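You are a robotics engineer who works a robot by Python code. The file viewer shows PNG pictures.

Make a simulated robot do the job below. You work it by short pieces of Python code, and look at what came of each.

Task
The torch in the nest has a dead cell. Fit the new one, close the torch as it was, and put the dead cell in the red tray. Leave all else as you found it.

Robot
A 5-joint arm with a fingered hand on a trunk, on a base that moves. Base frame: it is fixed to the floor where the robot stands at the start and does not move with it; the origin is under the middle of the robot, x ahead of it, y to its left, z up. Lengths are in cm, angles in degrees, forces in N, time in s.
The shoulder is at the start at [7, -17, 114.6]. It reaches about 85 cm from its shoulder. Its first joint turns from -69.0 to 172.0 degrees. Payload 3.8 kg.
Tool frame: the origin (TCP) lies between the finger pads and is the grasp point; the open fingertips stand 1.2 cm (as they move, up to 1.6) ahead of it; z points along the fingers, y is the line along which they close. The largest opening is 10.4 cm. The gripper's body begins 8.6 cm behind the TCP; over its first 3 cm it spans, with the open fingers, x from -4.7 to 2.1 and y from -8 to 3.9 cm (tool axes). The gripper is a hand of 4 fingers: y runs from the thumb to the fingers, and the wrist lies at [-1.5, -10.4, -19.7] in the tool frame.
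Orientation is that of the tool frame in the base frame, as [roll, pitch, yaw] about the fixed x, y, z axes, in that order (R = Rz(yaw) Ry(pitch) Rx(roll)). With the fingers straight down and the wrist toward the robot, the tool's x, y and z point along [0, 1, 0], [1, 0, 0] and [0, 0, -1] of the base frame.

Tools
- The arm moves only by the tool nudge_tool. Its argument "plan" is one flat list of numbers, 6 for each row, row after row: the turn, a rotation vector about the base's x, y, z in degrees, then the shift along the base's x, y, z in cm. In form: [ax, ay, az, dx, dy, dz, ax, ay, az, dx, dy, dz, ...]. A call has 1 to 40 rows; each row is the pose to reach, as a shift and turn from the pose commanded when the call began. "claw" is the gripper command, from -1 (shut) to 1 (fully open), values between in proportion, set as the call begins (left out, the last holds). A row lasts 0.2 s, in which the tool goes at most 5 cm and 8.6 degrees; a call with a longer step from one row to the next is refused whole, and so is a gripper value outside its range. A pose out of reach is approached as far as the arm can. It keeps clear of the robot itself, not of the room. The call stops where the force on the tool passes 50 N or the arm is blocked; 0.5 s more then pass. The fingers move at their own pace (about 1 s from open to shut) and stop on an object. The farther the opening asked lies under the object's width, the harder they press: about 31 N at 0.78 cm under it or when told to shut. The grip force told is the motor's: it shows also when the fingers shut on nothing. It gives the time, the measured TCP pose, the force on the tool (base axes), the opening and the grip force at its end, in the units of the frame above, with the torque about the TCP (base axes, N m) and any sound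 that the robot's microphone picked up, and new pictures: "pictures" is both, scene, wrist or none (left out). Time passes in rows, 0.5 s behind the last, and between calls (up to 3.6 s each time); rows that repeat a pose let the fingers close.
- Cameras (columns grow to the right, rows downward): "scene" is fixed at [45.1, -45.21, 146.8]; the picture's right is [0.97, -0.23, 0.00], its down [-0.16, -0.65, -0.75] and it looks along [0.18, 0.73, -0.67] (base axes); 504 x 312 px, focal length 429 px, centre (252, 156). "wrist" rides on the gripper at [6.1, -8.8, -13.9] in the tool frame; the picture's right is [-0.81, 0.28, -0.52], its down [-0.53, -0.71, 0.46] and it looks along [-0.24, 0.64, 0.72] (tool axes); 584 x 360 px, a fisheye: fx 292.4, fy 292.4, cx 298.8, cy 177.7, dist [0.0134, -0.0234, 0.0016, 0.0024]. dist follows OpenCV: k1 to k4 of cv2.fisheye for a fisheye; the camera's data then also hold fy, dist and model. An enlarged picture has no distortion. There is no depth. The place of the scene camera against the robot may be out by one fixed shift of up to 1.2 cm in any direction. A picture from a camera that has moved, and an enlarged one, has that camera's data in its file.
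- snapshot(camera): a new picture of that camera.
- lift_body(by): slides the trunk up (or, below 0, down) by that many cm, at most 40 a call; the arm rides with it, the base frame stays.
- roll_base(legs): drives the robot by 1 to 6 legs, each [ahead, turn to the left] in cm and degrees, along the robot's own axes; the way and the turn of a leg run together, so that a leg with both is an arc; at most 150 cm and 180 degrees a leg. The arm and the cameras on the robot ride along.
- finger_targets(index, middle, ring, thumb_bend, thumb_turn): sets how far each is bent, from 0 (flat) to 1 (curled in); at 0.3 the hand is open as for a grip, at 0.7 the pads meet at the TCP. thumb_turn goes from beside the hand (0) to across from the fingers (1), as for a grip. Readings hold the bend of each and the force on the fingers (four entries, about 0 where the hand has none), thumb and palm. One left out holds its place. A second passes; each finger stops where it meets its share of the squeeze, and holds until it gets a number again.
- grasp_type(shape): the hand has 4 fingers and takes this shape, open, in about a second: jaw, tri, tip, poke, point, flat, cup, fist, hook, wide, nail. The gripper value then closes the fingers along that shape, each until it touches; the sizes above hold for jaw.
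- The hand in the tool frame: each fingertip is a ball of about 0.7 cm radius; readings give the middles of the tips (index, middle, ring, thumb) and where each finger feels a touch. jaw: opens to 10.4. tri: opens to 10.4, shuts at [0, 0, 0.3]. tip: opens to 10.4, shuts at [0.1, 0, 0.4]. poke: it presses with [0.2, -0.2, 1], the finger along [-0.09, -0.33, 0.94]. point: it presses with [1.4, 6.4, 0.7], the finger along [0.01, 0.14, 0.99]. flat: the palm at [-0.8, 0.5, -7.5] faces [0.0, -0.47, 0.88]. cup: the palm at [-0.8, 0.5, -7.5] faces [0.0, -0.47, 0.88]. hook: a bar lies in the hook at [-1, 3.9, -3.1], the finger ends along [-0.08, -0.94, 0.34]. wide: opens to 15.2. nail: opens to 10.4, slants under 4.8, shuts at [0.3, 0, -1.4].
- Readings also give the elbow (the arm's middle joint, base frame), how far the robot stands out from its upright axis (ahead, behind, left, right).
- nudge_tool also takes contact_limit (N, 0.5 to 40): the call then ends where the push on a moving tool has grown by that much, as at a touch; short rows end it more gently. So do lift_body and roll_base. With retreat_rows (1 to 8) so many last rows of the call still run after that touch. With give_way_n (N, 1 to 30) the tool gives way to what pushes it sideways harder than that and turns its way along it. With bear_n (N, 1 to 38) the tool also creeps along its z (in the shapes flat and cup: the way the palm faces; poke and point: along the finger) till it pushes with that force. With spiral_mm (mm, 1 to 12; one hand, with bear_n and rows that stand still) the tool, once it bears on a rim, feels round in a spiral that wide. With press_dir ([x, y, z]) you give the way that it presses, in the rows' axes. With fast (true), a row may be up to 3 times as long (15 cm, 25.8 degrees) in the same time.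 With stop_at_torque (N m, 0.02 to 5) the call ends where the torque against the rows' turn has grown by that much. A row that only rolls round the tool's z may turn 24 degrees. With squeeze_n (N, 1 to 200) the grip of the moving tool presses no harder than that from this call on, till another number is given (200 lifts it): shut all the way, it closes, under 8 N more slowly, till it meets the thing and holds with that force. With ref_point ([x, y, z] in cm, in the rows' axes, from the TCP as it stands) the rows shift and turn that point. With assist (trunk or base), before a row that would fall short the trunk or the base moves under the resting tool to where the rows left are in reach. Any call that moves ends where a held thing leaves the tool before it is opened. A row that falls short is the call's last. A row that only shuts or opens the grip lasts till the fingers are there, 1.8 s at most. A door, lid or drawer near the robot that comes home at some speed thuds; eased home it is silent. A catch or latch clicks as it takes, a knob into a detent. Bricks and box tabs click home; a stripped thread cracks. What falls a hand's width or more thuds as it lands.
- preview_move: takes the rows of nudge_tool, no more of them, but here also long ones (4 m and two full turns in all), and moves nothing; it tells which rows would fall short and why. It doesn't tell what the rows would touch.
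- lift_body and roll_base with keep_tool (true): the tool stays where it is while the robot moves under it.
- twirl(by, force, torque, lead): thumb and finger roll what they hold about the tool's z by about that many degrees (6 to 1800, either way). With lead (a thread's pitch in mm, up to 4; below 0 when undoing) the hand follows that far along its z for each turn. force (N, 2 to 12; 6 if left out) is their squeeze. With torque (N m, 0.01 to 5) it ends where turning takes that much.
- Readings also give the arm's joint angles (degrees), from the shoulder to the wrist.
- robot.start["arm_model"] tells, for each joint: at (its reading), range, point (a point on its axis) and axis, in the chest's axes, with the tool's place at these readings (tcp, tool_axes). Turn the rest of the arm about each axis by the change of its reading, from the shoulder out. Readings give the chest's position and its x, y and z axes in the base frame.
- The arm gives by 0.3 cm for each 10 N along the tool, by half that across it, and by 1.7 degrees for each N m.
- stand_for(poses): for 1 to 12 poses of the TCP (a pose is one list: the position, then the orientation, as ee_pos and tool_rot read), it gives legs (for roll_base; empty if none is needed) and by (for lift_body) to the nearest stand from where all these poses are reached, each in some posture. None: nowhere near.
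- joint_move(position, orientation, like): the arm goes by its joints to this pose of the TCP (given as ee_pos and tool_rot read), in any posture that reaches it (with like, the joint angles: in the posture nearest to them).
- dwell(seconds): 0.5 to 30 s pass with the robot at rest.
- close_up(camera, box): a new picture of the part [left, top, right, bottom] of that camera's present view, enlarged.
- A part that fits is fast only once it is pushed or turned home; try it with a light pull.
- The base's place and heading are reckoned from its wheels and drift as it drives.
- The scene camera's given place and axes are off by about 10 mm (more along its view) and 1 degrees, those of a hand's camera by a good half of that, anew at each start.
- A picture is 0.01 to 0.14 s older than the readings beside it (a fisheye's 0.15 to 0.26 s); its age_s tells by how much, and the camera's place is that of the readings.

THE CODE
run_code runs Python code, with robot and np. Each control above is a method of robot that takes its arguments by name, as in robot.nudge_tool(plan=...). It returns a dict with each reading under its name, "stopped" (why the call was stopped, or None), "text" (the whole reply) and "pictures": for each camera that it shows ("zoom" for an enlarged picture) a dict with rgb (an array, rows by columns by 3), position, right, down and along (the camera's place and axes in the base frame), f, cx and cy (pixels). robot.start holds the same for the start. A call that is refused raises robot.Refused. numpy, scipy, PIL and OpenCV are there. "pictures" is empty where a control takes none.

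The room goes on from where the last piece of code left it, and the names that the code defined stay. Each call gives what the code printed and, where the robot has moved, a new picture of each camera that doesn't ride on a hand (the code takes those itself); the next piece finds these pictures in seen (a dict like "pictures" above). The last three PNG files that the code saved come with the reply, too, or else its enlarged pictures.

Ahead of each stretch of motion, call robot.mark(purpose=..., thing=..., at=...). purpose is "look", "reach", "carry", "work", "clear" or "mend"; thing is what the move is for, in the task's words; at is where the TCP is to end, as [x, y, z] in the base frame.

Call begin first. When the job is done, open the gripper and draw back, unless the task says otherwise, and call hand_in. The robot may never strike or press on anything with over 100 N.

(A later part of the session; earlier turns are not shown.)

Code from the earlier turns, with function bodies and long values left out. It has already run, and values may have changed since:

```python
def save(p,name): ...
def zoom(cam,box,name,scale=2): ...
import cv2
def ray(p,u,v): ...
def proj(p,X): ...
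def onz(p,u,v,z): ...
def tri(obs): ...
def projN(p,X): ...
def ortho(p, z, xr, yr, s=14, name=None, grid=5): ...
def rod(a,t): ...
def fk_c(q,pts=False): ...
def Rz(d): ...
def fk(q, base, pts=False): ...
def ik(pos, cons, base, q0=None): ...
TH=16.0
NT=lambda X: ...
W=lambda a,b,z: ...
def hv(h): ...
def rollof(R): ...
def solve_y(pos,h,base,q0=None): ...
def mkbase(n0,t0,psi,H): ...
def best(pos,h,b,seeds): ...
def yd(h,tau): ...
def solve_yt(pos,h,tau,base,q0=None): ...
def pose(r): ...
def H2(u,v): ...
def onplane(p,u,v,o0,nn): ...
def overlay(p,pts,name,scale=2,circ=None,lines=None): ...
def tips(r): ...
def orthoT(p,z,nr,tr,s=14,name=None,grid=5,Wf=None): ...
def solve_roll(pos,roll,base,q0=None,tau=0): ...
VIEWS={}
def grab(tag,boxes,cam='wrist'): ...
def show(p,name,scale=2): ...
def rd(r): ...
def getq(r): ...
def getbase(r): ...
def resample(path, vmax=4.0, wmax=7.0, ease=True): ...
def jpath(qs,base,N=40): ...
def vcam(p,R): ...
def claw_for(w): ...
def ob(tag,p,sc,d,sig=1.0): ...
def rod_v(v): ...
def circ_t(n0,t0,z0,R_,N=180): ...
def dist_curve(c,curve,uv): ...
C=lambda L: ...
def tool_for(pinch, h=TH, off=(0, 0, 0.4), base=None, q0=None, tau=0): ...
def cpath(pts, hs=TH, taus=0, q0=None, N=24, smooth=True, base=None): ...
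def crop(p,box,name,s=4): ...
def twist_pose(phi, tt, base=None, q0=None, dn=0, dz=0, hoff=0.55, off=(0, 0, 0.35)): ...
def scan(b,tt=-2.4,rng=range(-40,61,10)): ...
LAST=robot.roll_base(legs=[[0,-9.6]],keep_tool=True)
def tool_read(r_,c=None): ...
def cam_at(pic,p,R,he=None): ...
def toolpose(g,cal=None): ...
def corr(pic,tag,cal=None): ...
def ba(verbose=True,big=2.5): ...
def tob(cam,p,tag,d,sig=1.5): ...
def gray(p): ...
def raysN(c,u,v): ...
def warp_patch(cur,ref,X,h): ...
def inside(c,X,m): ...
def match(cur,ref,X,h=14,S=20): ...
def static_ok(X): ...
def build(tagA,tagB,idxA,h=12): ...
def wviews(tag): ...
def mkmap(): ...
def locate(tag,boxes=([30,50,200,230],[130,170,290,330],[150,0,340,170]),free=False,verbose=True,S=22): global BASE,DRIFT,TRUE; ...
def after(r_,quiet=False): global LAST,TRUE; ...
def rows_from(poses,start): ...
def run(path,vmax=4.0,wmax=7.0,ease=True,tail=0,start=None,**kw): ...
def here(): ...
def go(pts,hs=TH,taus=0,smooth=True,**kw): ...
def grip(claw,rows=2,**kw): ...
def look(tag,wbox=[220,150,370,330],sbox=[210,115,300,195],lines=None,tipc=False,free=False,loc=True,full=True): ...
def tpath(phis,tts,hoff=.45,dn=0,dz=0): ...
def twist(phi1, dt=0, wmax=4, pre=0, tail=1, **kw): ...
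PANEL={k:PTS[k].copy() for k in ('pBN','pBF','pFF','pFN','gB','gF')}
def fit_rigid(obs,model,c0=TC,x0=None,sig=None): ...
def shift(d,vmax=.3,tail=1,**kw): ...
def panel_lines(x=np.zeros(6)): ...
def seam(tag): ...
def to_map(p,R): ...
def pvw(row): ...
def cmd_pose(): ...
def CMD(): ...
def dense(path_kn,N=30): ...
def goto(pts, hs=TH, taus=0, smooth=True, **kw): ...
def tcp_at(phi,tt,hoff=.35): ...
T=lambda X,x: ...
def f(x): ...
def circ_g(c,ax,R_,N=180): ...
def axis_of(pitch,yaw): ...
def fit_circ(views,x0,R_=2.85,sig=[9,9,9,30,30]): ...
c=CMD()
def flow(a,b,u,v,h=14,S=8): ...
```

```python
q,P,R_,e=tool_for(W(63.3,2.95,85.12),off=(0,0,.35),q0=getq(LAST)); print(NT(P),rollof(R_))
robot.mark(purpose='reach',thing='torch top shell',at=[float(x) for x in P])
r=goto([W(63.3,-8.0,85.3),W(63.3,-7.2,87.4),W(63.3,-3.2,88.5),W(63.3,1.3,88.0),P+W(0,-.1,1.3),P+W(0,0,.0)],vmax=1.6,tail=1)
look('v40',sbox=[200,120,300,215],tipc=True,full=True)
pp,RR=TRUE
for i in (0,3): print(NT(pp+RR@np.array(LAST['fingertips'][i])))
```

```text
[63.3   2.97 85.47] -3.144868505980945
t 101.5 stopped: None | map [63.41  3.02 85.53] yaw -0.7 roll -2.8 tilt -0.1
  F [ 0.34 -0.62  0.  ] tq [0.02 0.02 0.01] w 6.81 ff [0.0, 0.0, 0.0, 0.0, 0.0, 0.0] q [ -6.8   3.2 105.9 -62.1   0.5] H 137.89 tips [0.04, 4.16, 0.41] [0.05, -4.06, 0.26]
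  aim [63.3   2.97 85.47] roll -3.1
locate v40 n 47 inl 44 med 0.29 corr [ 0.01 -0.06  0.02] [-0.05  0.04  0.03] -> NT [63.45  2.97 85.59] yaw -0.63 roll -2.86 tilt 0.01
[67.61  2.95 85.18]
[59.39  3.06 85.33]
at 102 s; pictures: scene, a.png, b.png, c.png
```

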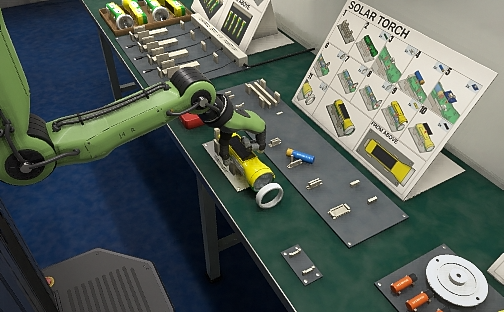

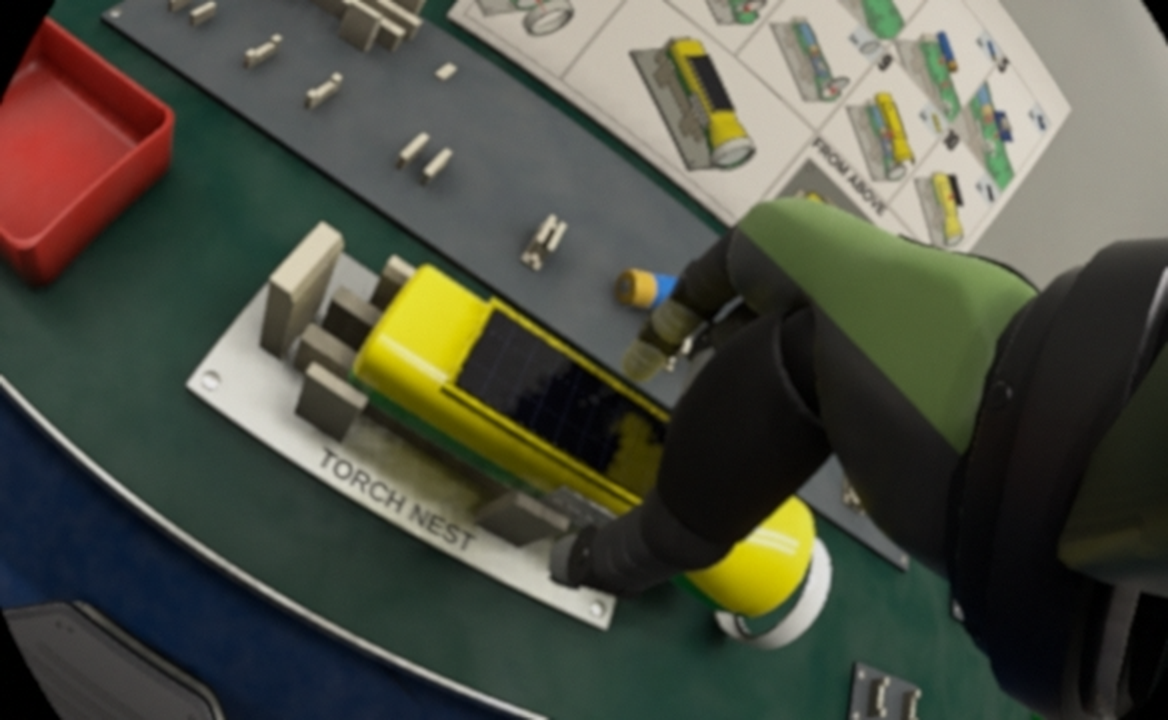

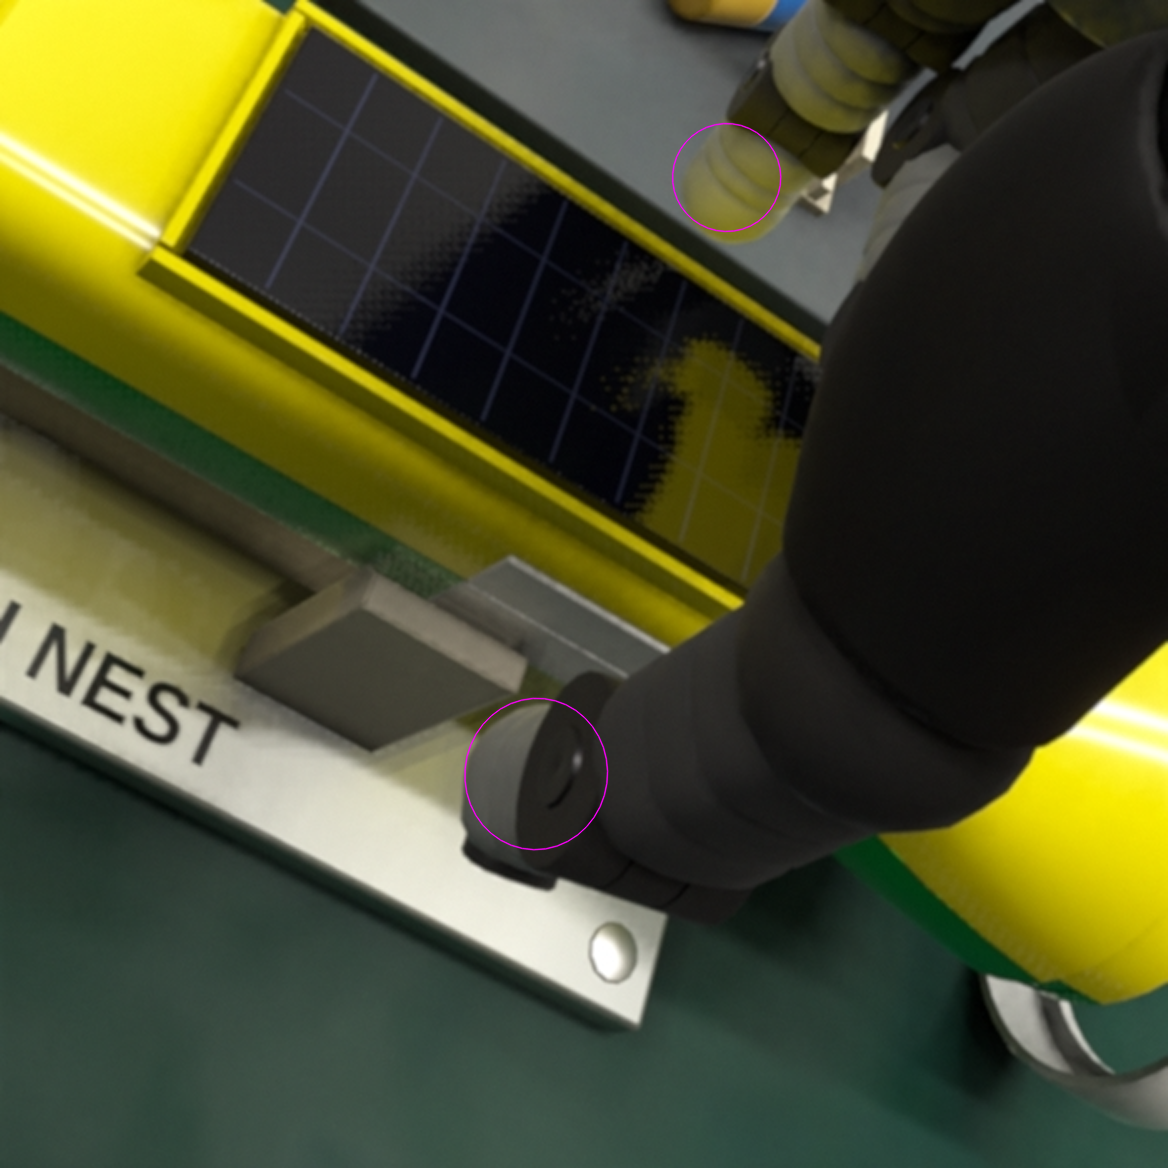

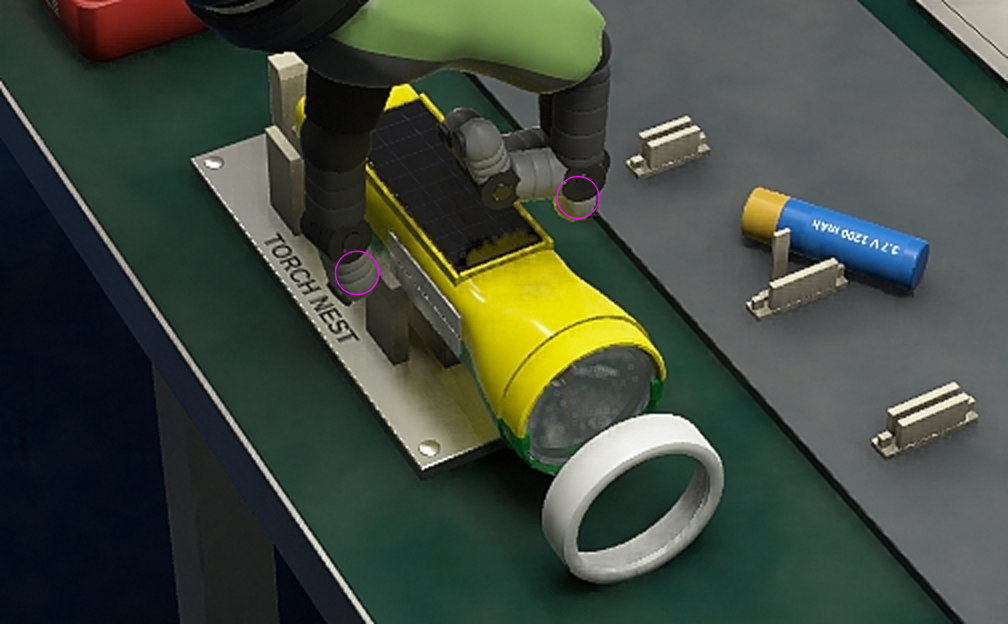

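```python
cw=corr(VIEWS['v40'][0],'v40'); cs=corr(VIEWS['v40'][1],'s')
obs=[(cw,k,*H2(u,v),1.) for k,u,v in [('pBN',186,252),('pBF',312,26),('gB',511,556)]]+[(cs,k,*H2(u,v),1.) for k,u,v in [('pFN',464,268),('pFF',541,239),('pBF',417,98),('gF',460,319),('gB',391,231)]]
x,e=fit_rigid(obs,PANEL,x0=np.array([0,-2.5,0,0,0,0.]),sig=[.3,5,.1,1,1,2.]); print(x,e)
print(NT(T(W(63.3,5.5,84.66),x)))
overlay(cw,[T(PANEL[k],x) for k in PANEL],'b.png',lines=panel_lines(x)); overlay(cs,[T(PANEL[k],x) for k in PANEL],'c.png',lines=panel_lines(x))
```

```text
[ 0.08 -2.48 -0.01  0.14  0.13  0.89] 2.2715856517617112
[63.25  3.01 84.67]
at 102 s; pictures: b.png, c.png
```

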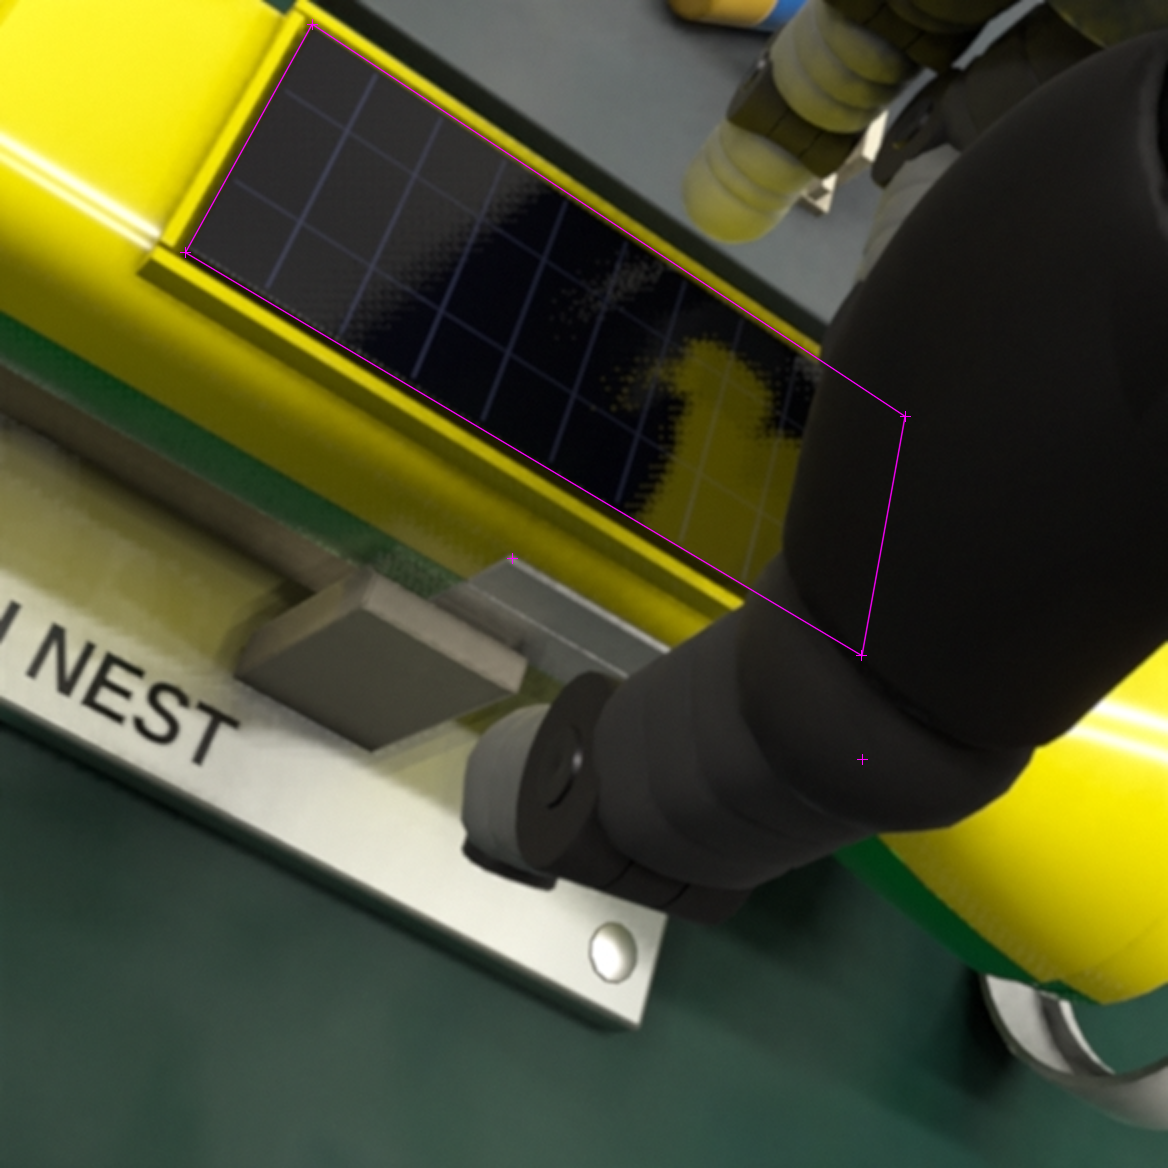

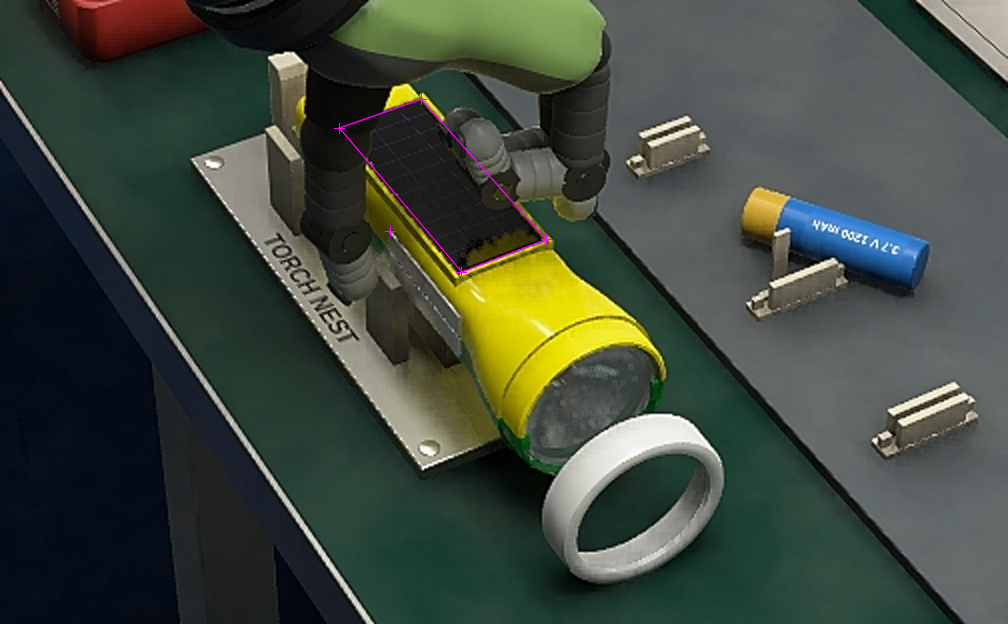

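```python
c=CMD(); print(NT(c[0]))
r=goto([c[0]+W(-.15,0,-.07)],hs=TH+.4,vmax=.15,tail=3,claw=-1,squeeze_n=7)
look('v41',sbox=[200,120,300,215],tipc=False,full=False)
pp,RR=TRUE
for i in (0,3): print(NT(pp+RR@np.array(LAST['fingertips'][i])))
```

```text
[63.31  2.98 85.45]
t 103.2 stopped: None | map [63.2   3.1  85.46] yaw -0.3 roll -3.1 tilt 0.0
  F [-0.23  0.27  0.9 ] tq [-0.   -0.01  0.04] w 3.7 ff [0.9, 0.0, 0.1, 0.0, 1.2, 0.0] q [ -7.1   3.1 105.9 -61.9   0. ] H 137.89 tips [0.04, 2.76, 0.37] [0.01, -2.55, 0.34]
  > mean force: [0.4, 0.1, 0.03]
  > touch: [[-0.05, 2.14, 0.5], -, -, [-0.01, -1.94, 0.37]]
  aim [63.16  2.98 85.38] roll -3.4
locate v41 n 43 inl 40 med 0.29 corr [ 0.06 -0.   -0.03] [-0.04  0.02  0.03] -> NT [63.26  3.09 85.41] yaw -0.25 roll -3.08 tilt 0.01
[66.02  3.1  85.04]
[60.71  3.09 85.07]
at 103 s; pictures: scene, b.png, c.png
```

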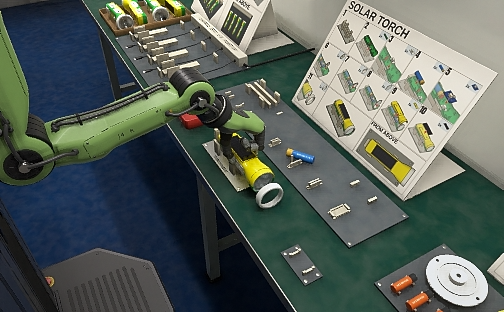

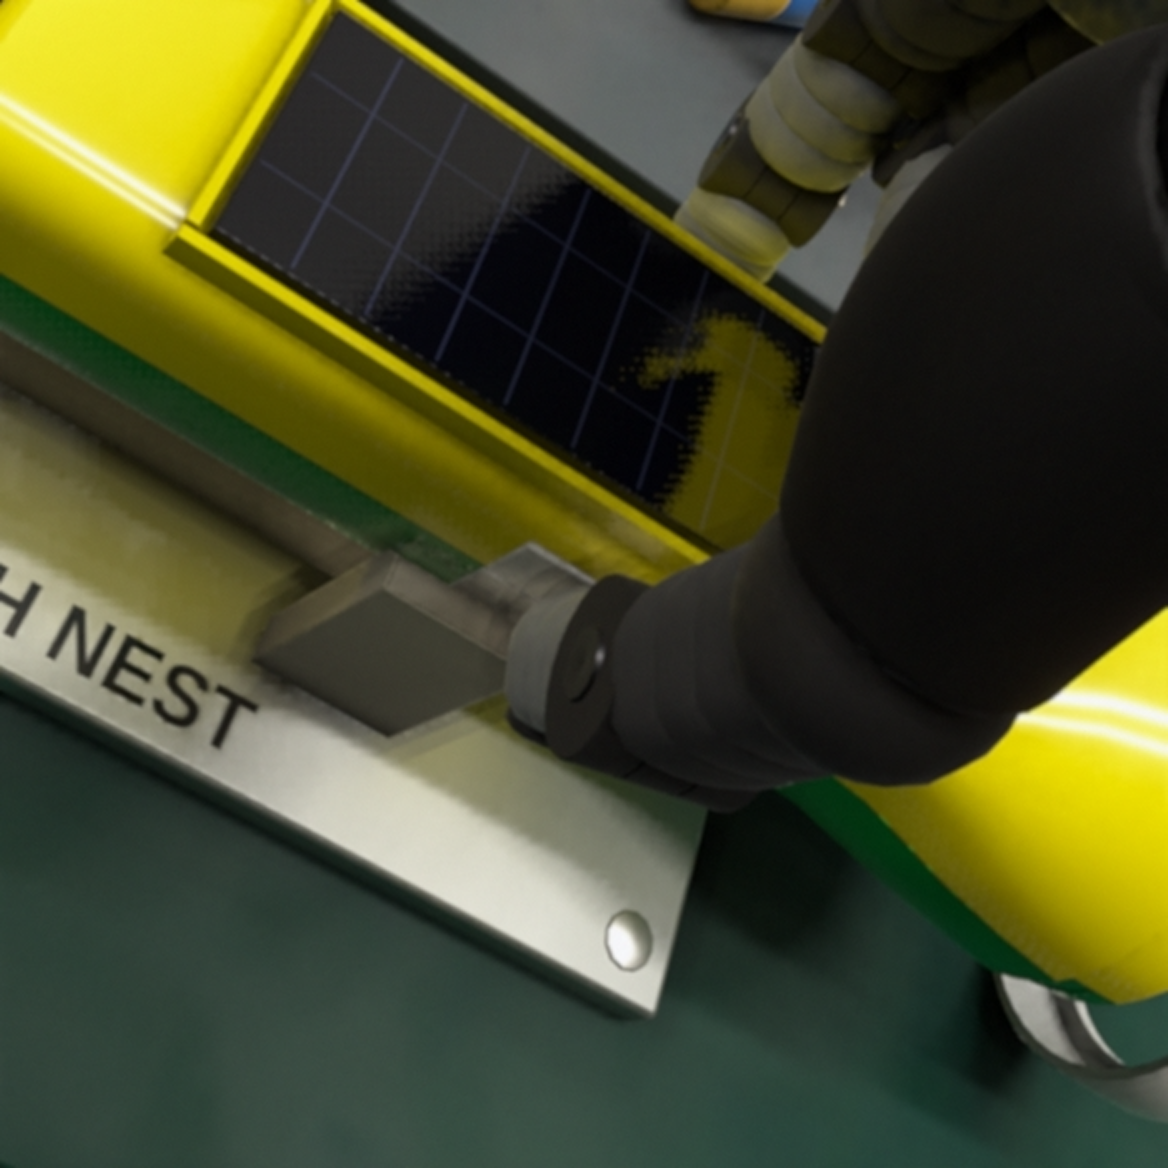

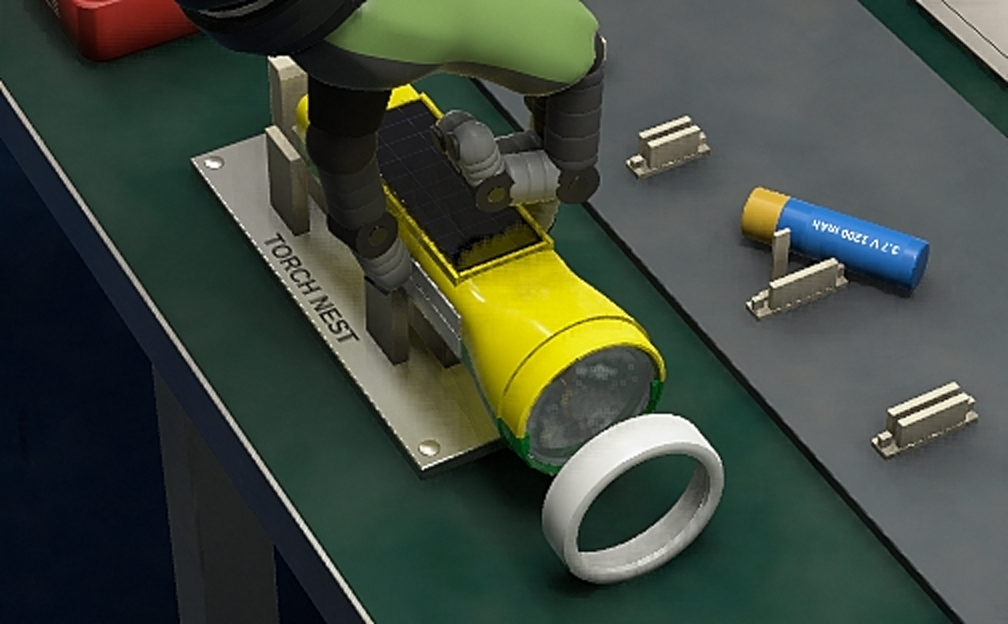

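```python
c=CMD(); print(NT(c[0]))
robot.mark(purpose='work',thing='torch (back to the stop of the nest)',at=[float(x) for x in c[0]+W(.05,2.5,0)])
r=goto([c[0]+W(.05,2.5,0)],hs=TH+.1,vmax=.5,tail=1,squeeze_n=6,contact_limit=2.5)
look('v42',sbox=[200,120,300,215],tipc=False,full=True)
```

```text
[63.13  3.01 85.4 ]
t 105.0 stopped: None | map [63.28  5.52 85.45] yaw -0.0 roll -0.6 tilt -0.9
  F [-0.43 -0.4   0.  ] tq [ 0.04  0.02 -0.02] w 3.49 ff [5.6, 0.1, 0.0, 0.1, 5.8, 0.0] q [ -7.5   0.1 106.1 -60.7  -0.8] H 137.88 tips [-0.04, 2.42, 0.38] [0.01, -2.55, 0.34]
  > touch: [[-0.02, 2.03, 0.36], -, -, [-0.01, -2.01, 0.45]]
  aim [63.18  5.51 85.4 ] roll -0.4
locate v42 n 41 inl 39 med 0.37 corr [-0.   -0.04 -0.05] [-0.03  0.05 -0.01] -> NT [63.26  5.49 85.44] yaw -0.04 roll -0.62 tilt -0.84
at 105 s; pictures: scene, a.png, b.png, c.png
```

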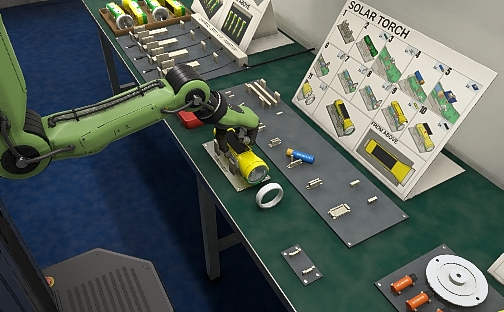

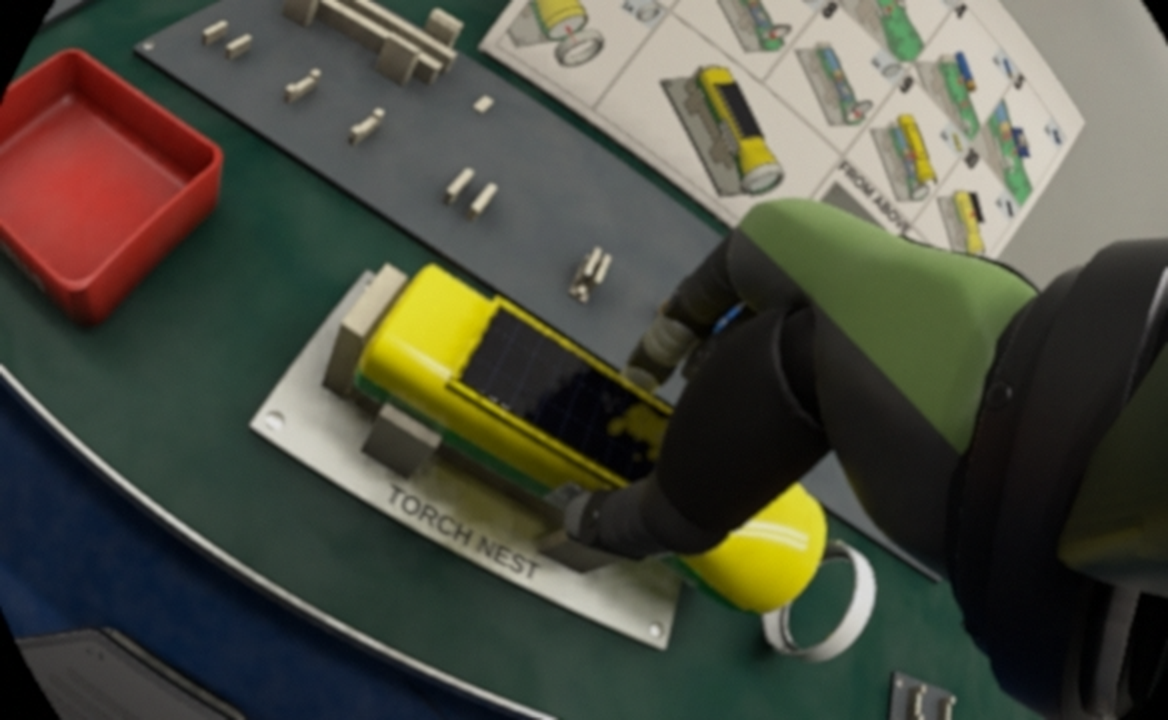

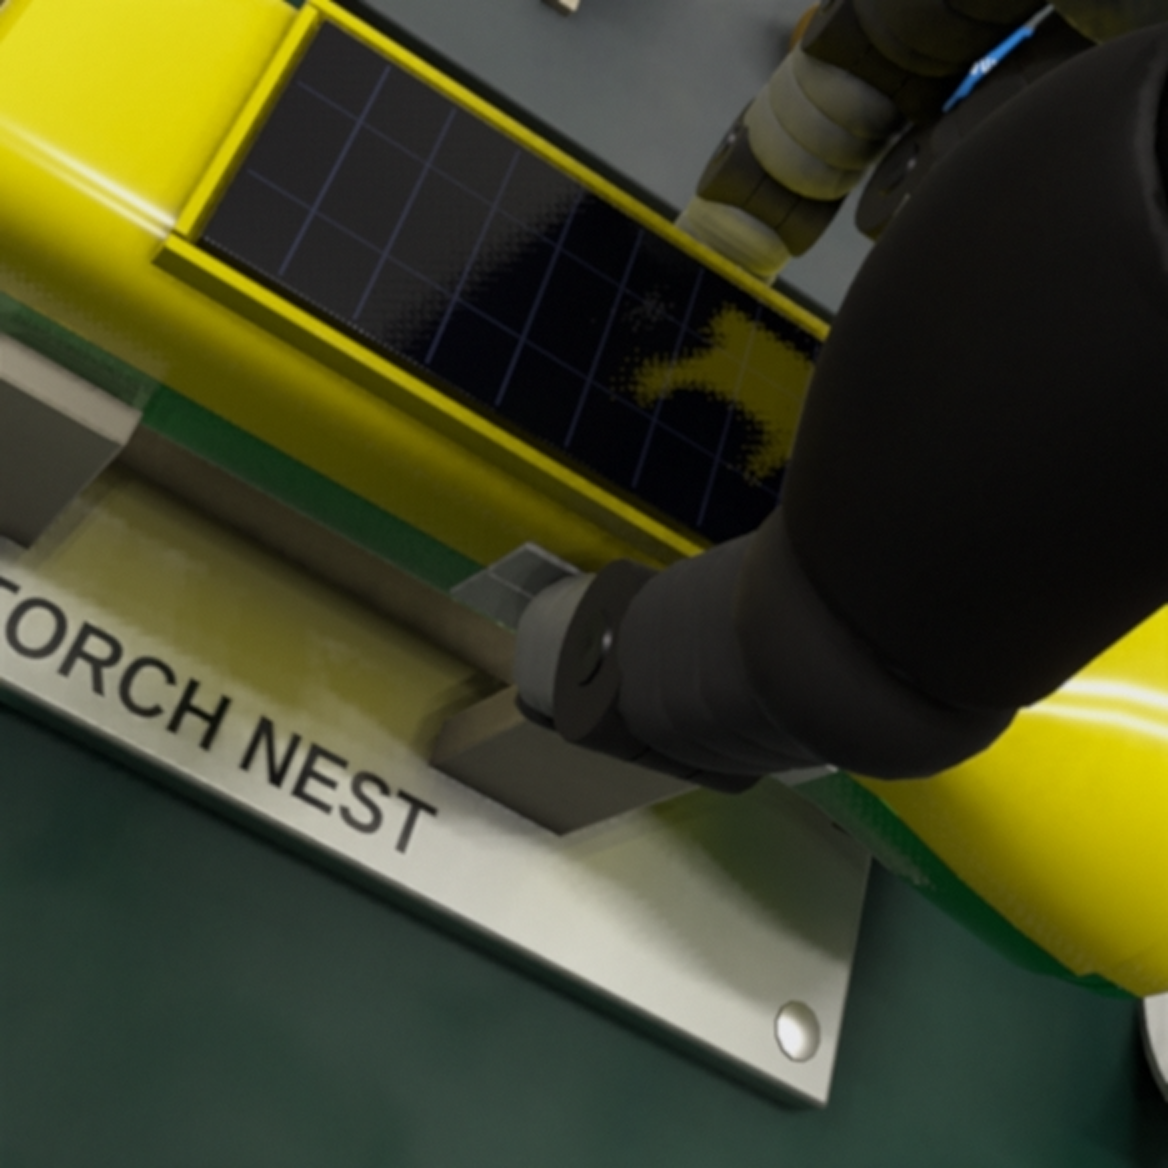

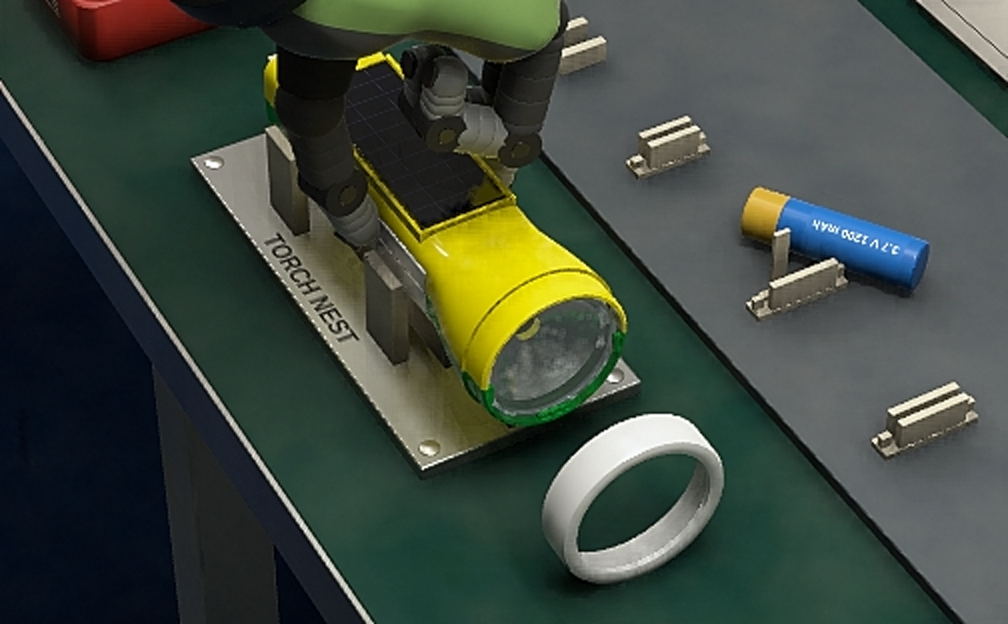

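```python
c=CMD(); print(NT(c[0])); SHELLPICK=(TRUE,'v42')
robot.mark(purpose='work',thing='torch top shell (lift it off)',at=[float(x) for x in c[0]+W(0,0,4)])
r=goto([c[0]+W(0,0.02,.55)],hs=TH+.1,vmax=.25,tail=2,contact_limit=4)
look('v43',sbox=[200,120,300,215],tipc=False,full=True)
```

```text
[63.24  5.54 85.42]
t 107.0 stopped: None | map [63.26  5.67 86.  ] yaw 0.0 roll -0.5 tilt -0.2
  F [ 0.19 -0.78 -1.8 ] tq [ 0.    0.01 -0.02] w 3.49 ff [5.5, 0.0, 0.0, 0.1, 5.5, 0.0] q [ -7.1  -0.1 107.  -62.8  -0.9] H 137.88 tips [-0.04, 2.42, 0.38] [0.01, -2.55, 0.34]
  > mean force: [0.08, -0.08, -1.32]
  > touch: [[0.01, 1.99, 0.43], -, -, [-0.03, -1.97, 0.44]]
  aim [63.24  5.56 85.97] roll -0.4
locate v43 n 42 inl 40 med 0.43 corr [ 0.03 -0.17 -0.01] [-0.06  0.03 -0.03] -> NT [63.29  5.48 86.  ] yaw 0.05 roll -0.55 tilt -0.10
at 107 s; pictures: scene, a.png, b.png, c.png
```

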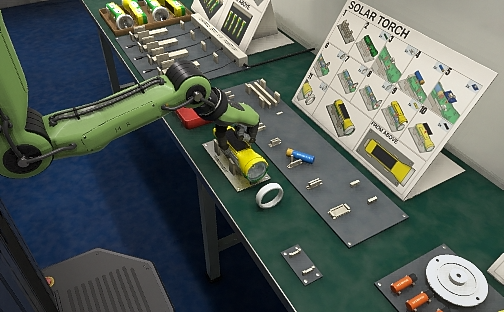

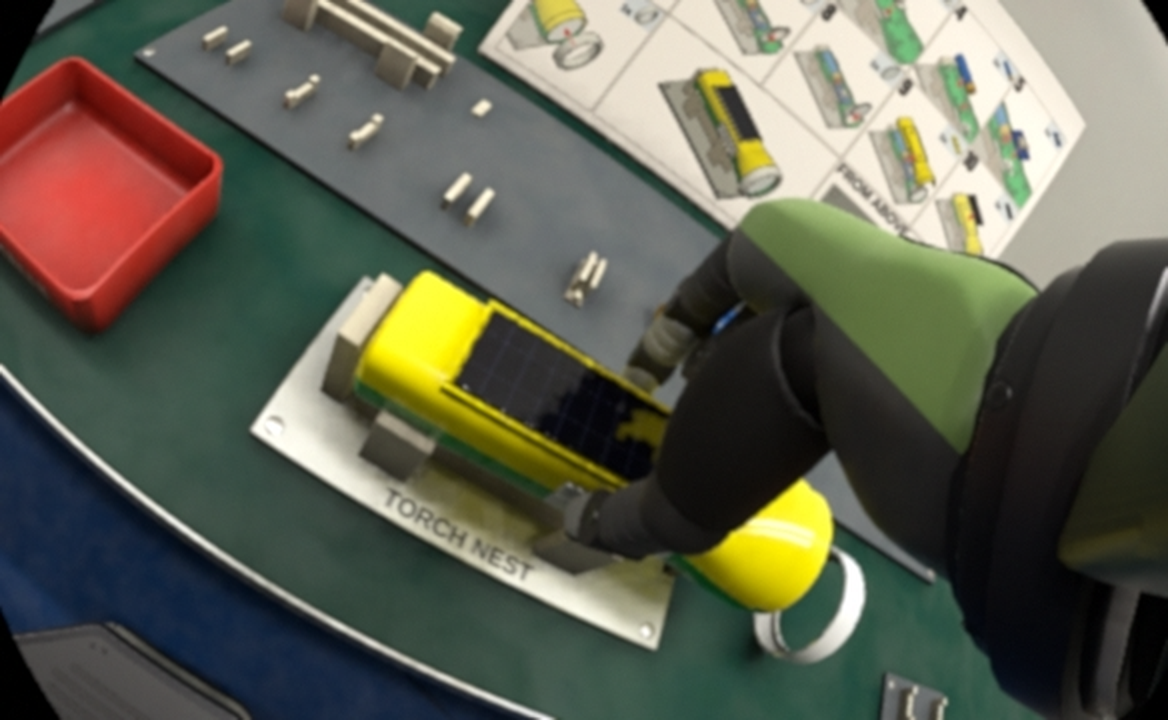

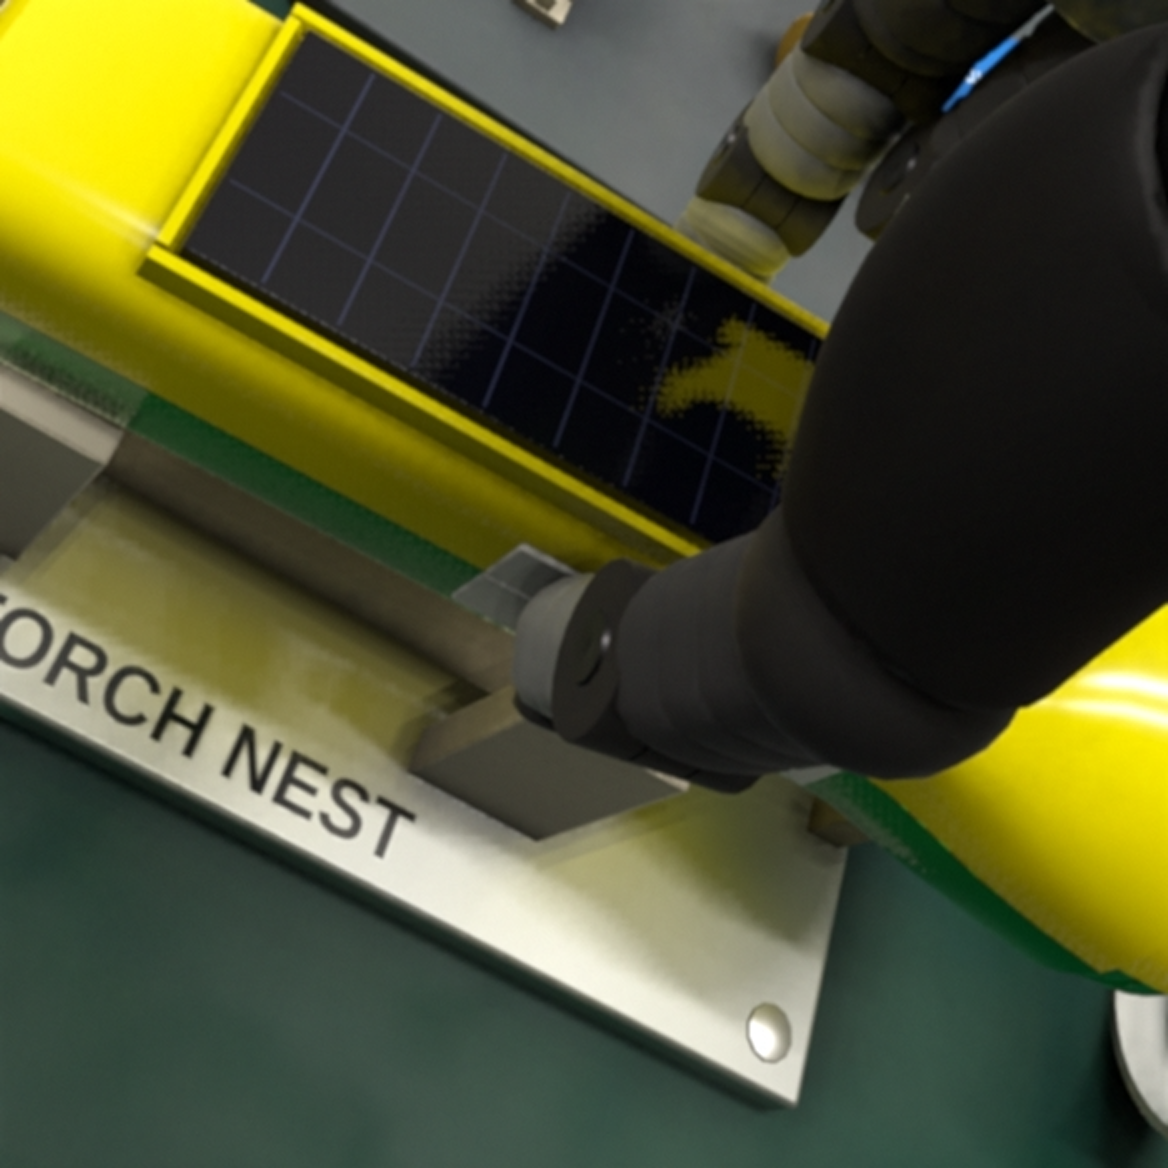

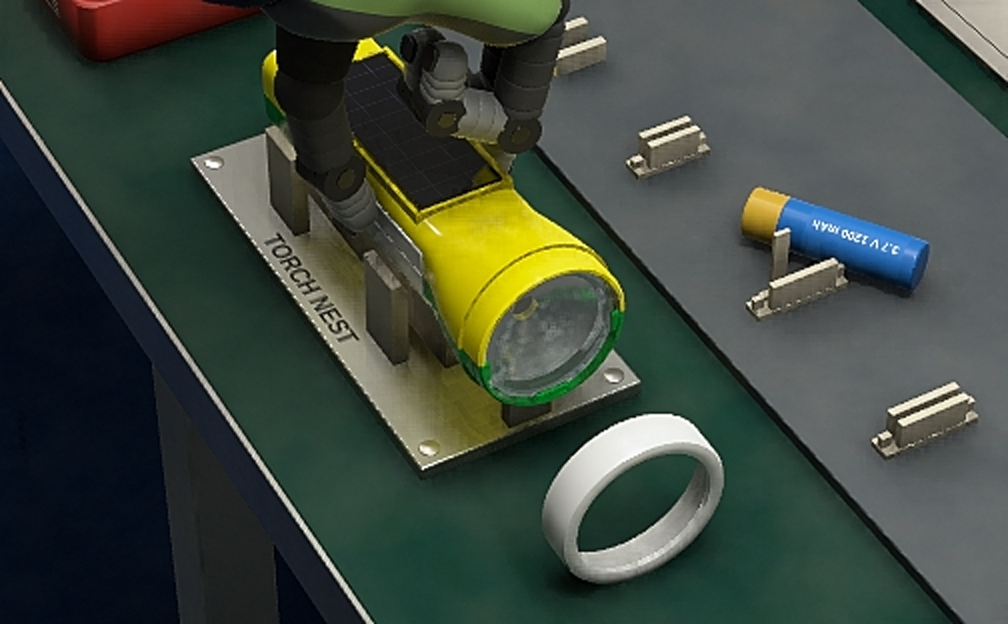

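```python
a=zoom('wrist',[255,215,325,285],'a.png'); b=zoom('scene',[350,60,440,125],'b.png'); c=zoom('wrist',[380,0,530,130],'c.png')
print(list(VIEWS.keys()))
```

```text
['v0', 'v1', 'v2', 'v3', 'v4', 'v5', 'v6', 'v7', 'v8', 'v9', 'v10', 'v11', 'v12', 'v13', 'v14', 'v15', 'v16', 'v17', 'v18', 'v19', 'v20', 'v21', 'v22', 'v23', 'v24', 'v25', 'v26', 'v27', 'v28', 'v29', 'v30', 'v31', 'v32', 'v33', 'v34', 'v35', 'v36', 'v37', 'v38', 'v39', 'v40', 'v41', 'v42', 'v43']
at 107 s; pictures: a.png, b.png, c.png
```

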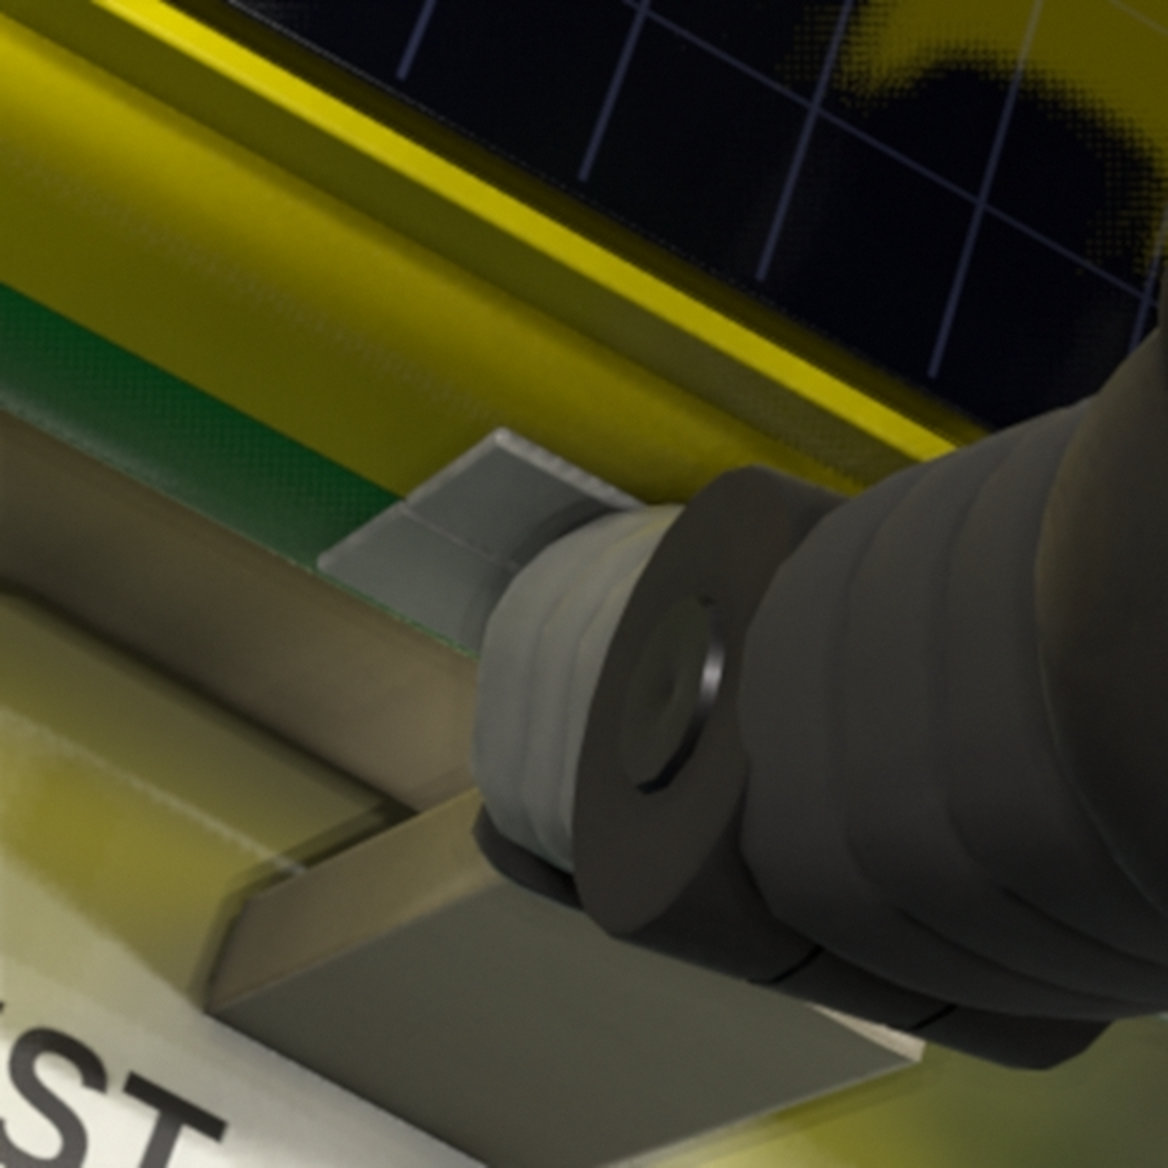

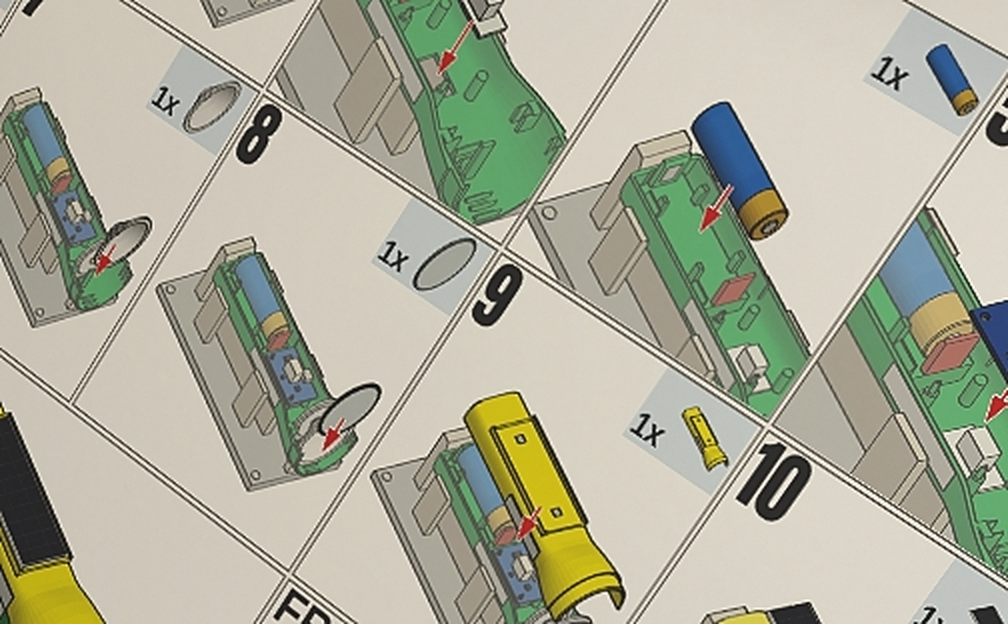

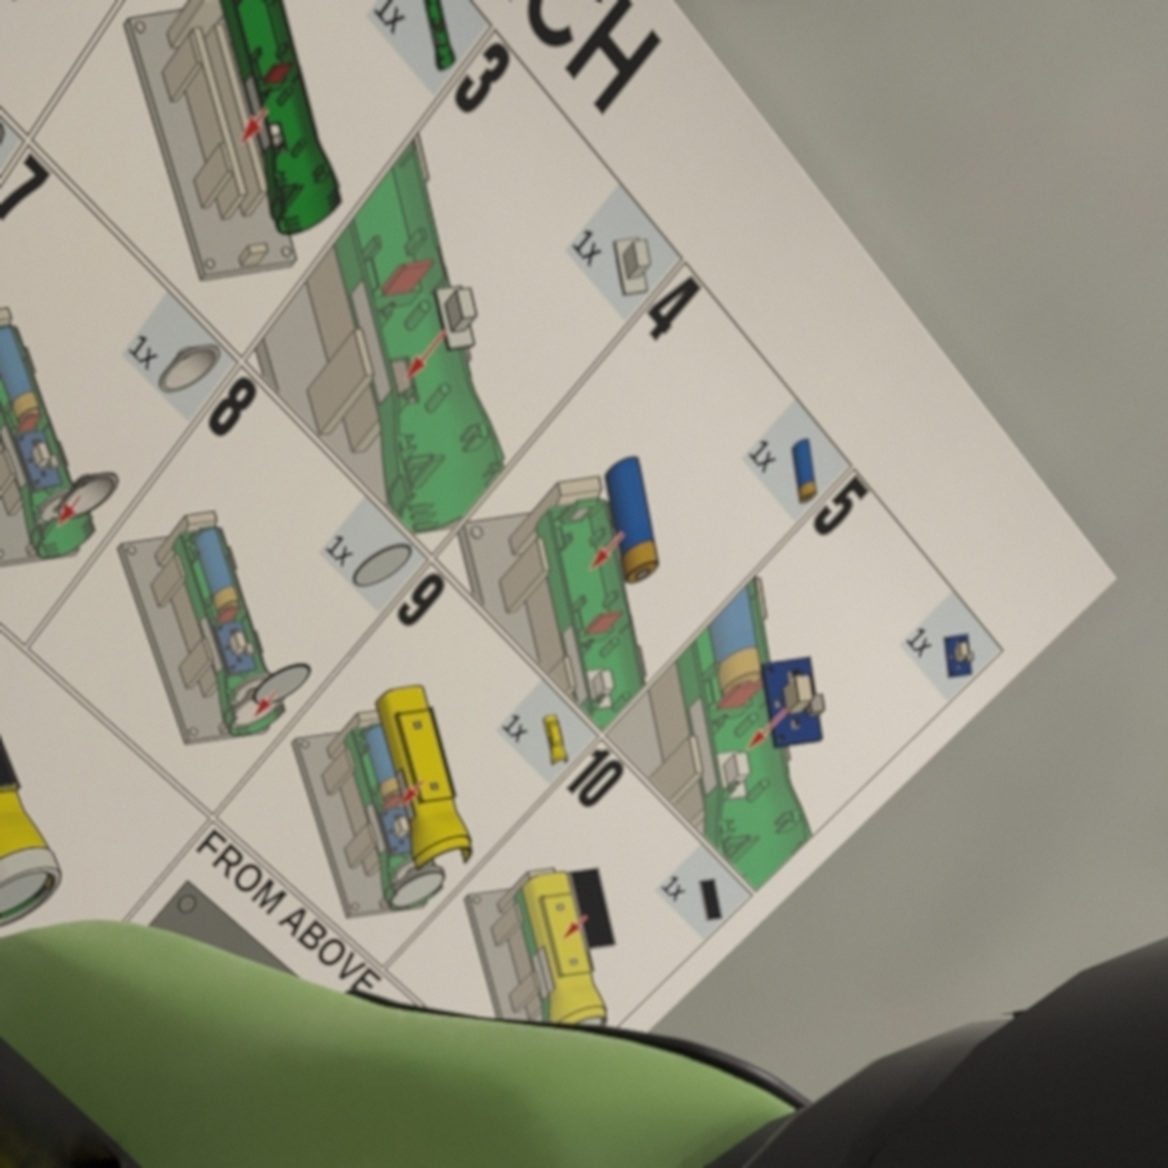

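```python
c=CMD(); print(NT(c[0]))
robot.mark(purpose='mend',thing='torch (set it back on the rails)',at=[float(x) for x in c[0]+W(0,0,-.3)])
r=goto([c[0]+W(0,0.0,-.28)],hs=TH+.1,vmax=.15,tail=3,squeeze_n=2)
look('v44',sbox=[200,120,300,215],tipc=False,full=False)
a=zoom('wrist',[165,140,295,270],'a.png')
```

```text
[63.22  5.56 85.98]
t 108.5 stopped: None | map [63.23  5.55 85.73] yaw 0.1 roll -0.6 tilt -0.2
  F [ 0.41 -0.01 -0.3 ] tq [-0.02 -0.   -0.01] w 3.7 ff [2.2, 0.0, 0.1, 0.1, 1.5, 0.0] q [ -7.2   0.1 106.6 -62.2  -0.8] H 137.88 tips [-0.07, 2.62, 0.36] [0.0, -2.8, 0.35]
  > mean force: [0.81, 0.18, -0.36]
  > touch: [[0.03, 2.0, 0.51], -, -, [0.04, -2.03, 0.34]]
  aim [63.22  5.56 85.7 ] roll -0.4
locate v44 n 41 inl 38 med 0.45 corr [-0.02 -0.04 -0.03] [-0.03  0.03 -0.02] -> NT [63.19  5.51 85.67] yaw 0.03 roll -0.60 tilt -0.15
at 109 s; pictures: scene, b.png, c.png, a.png
```

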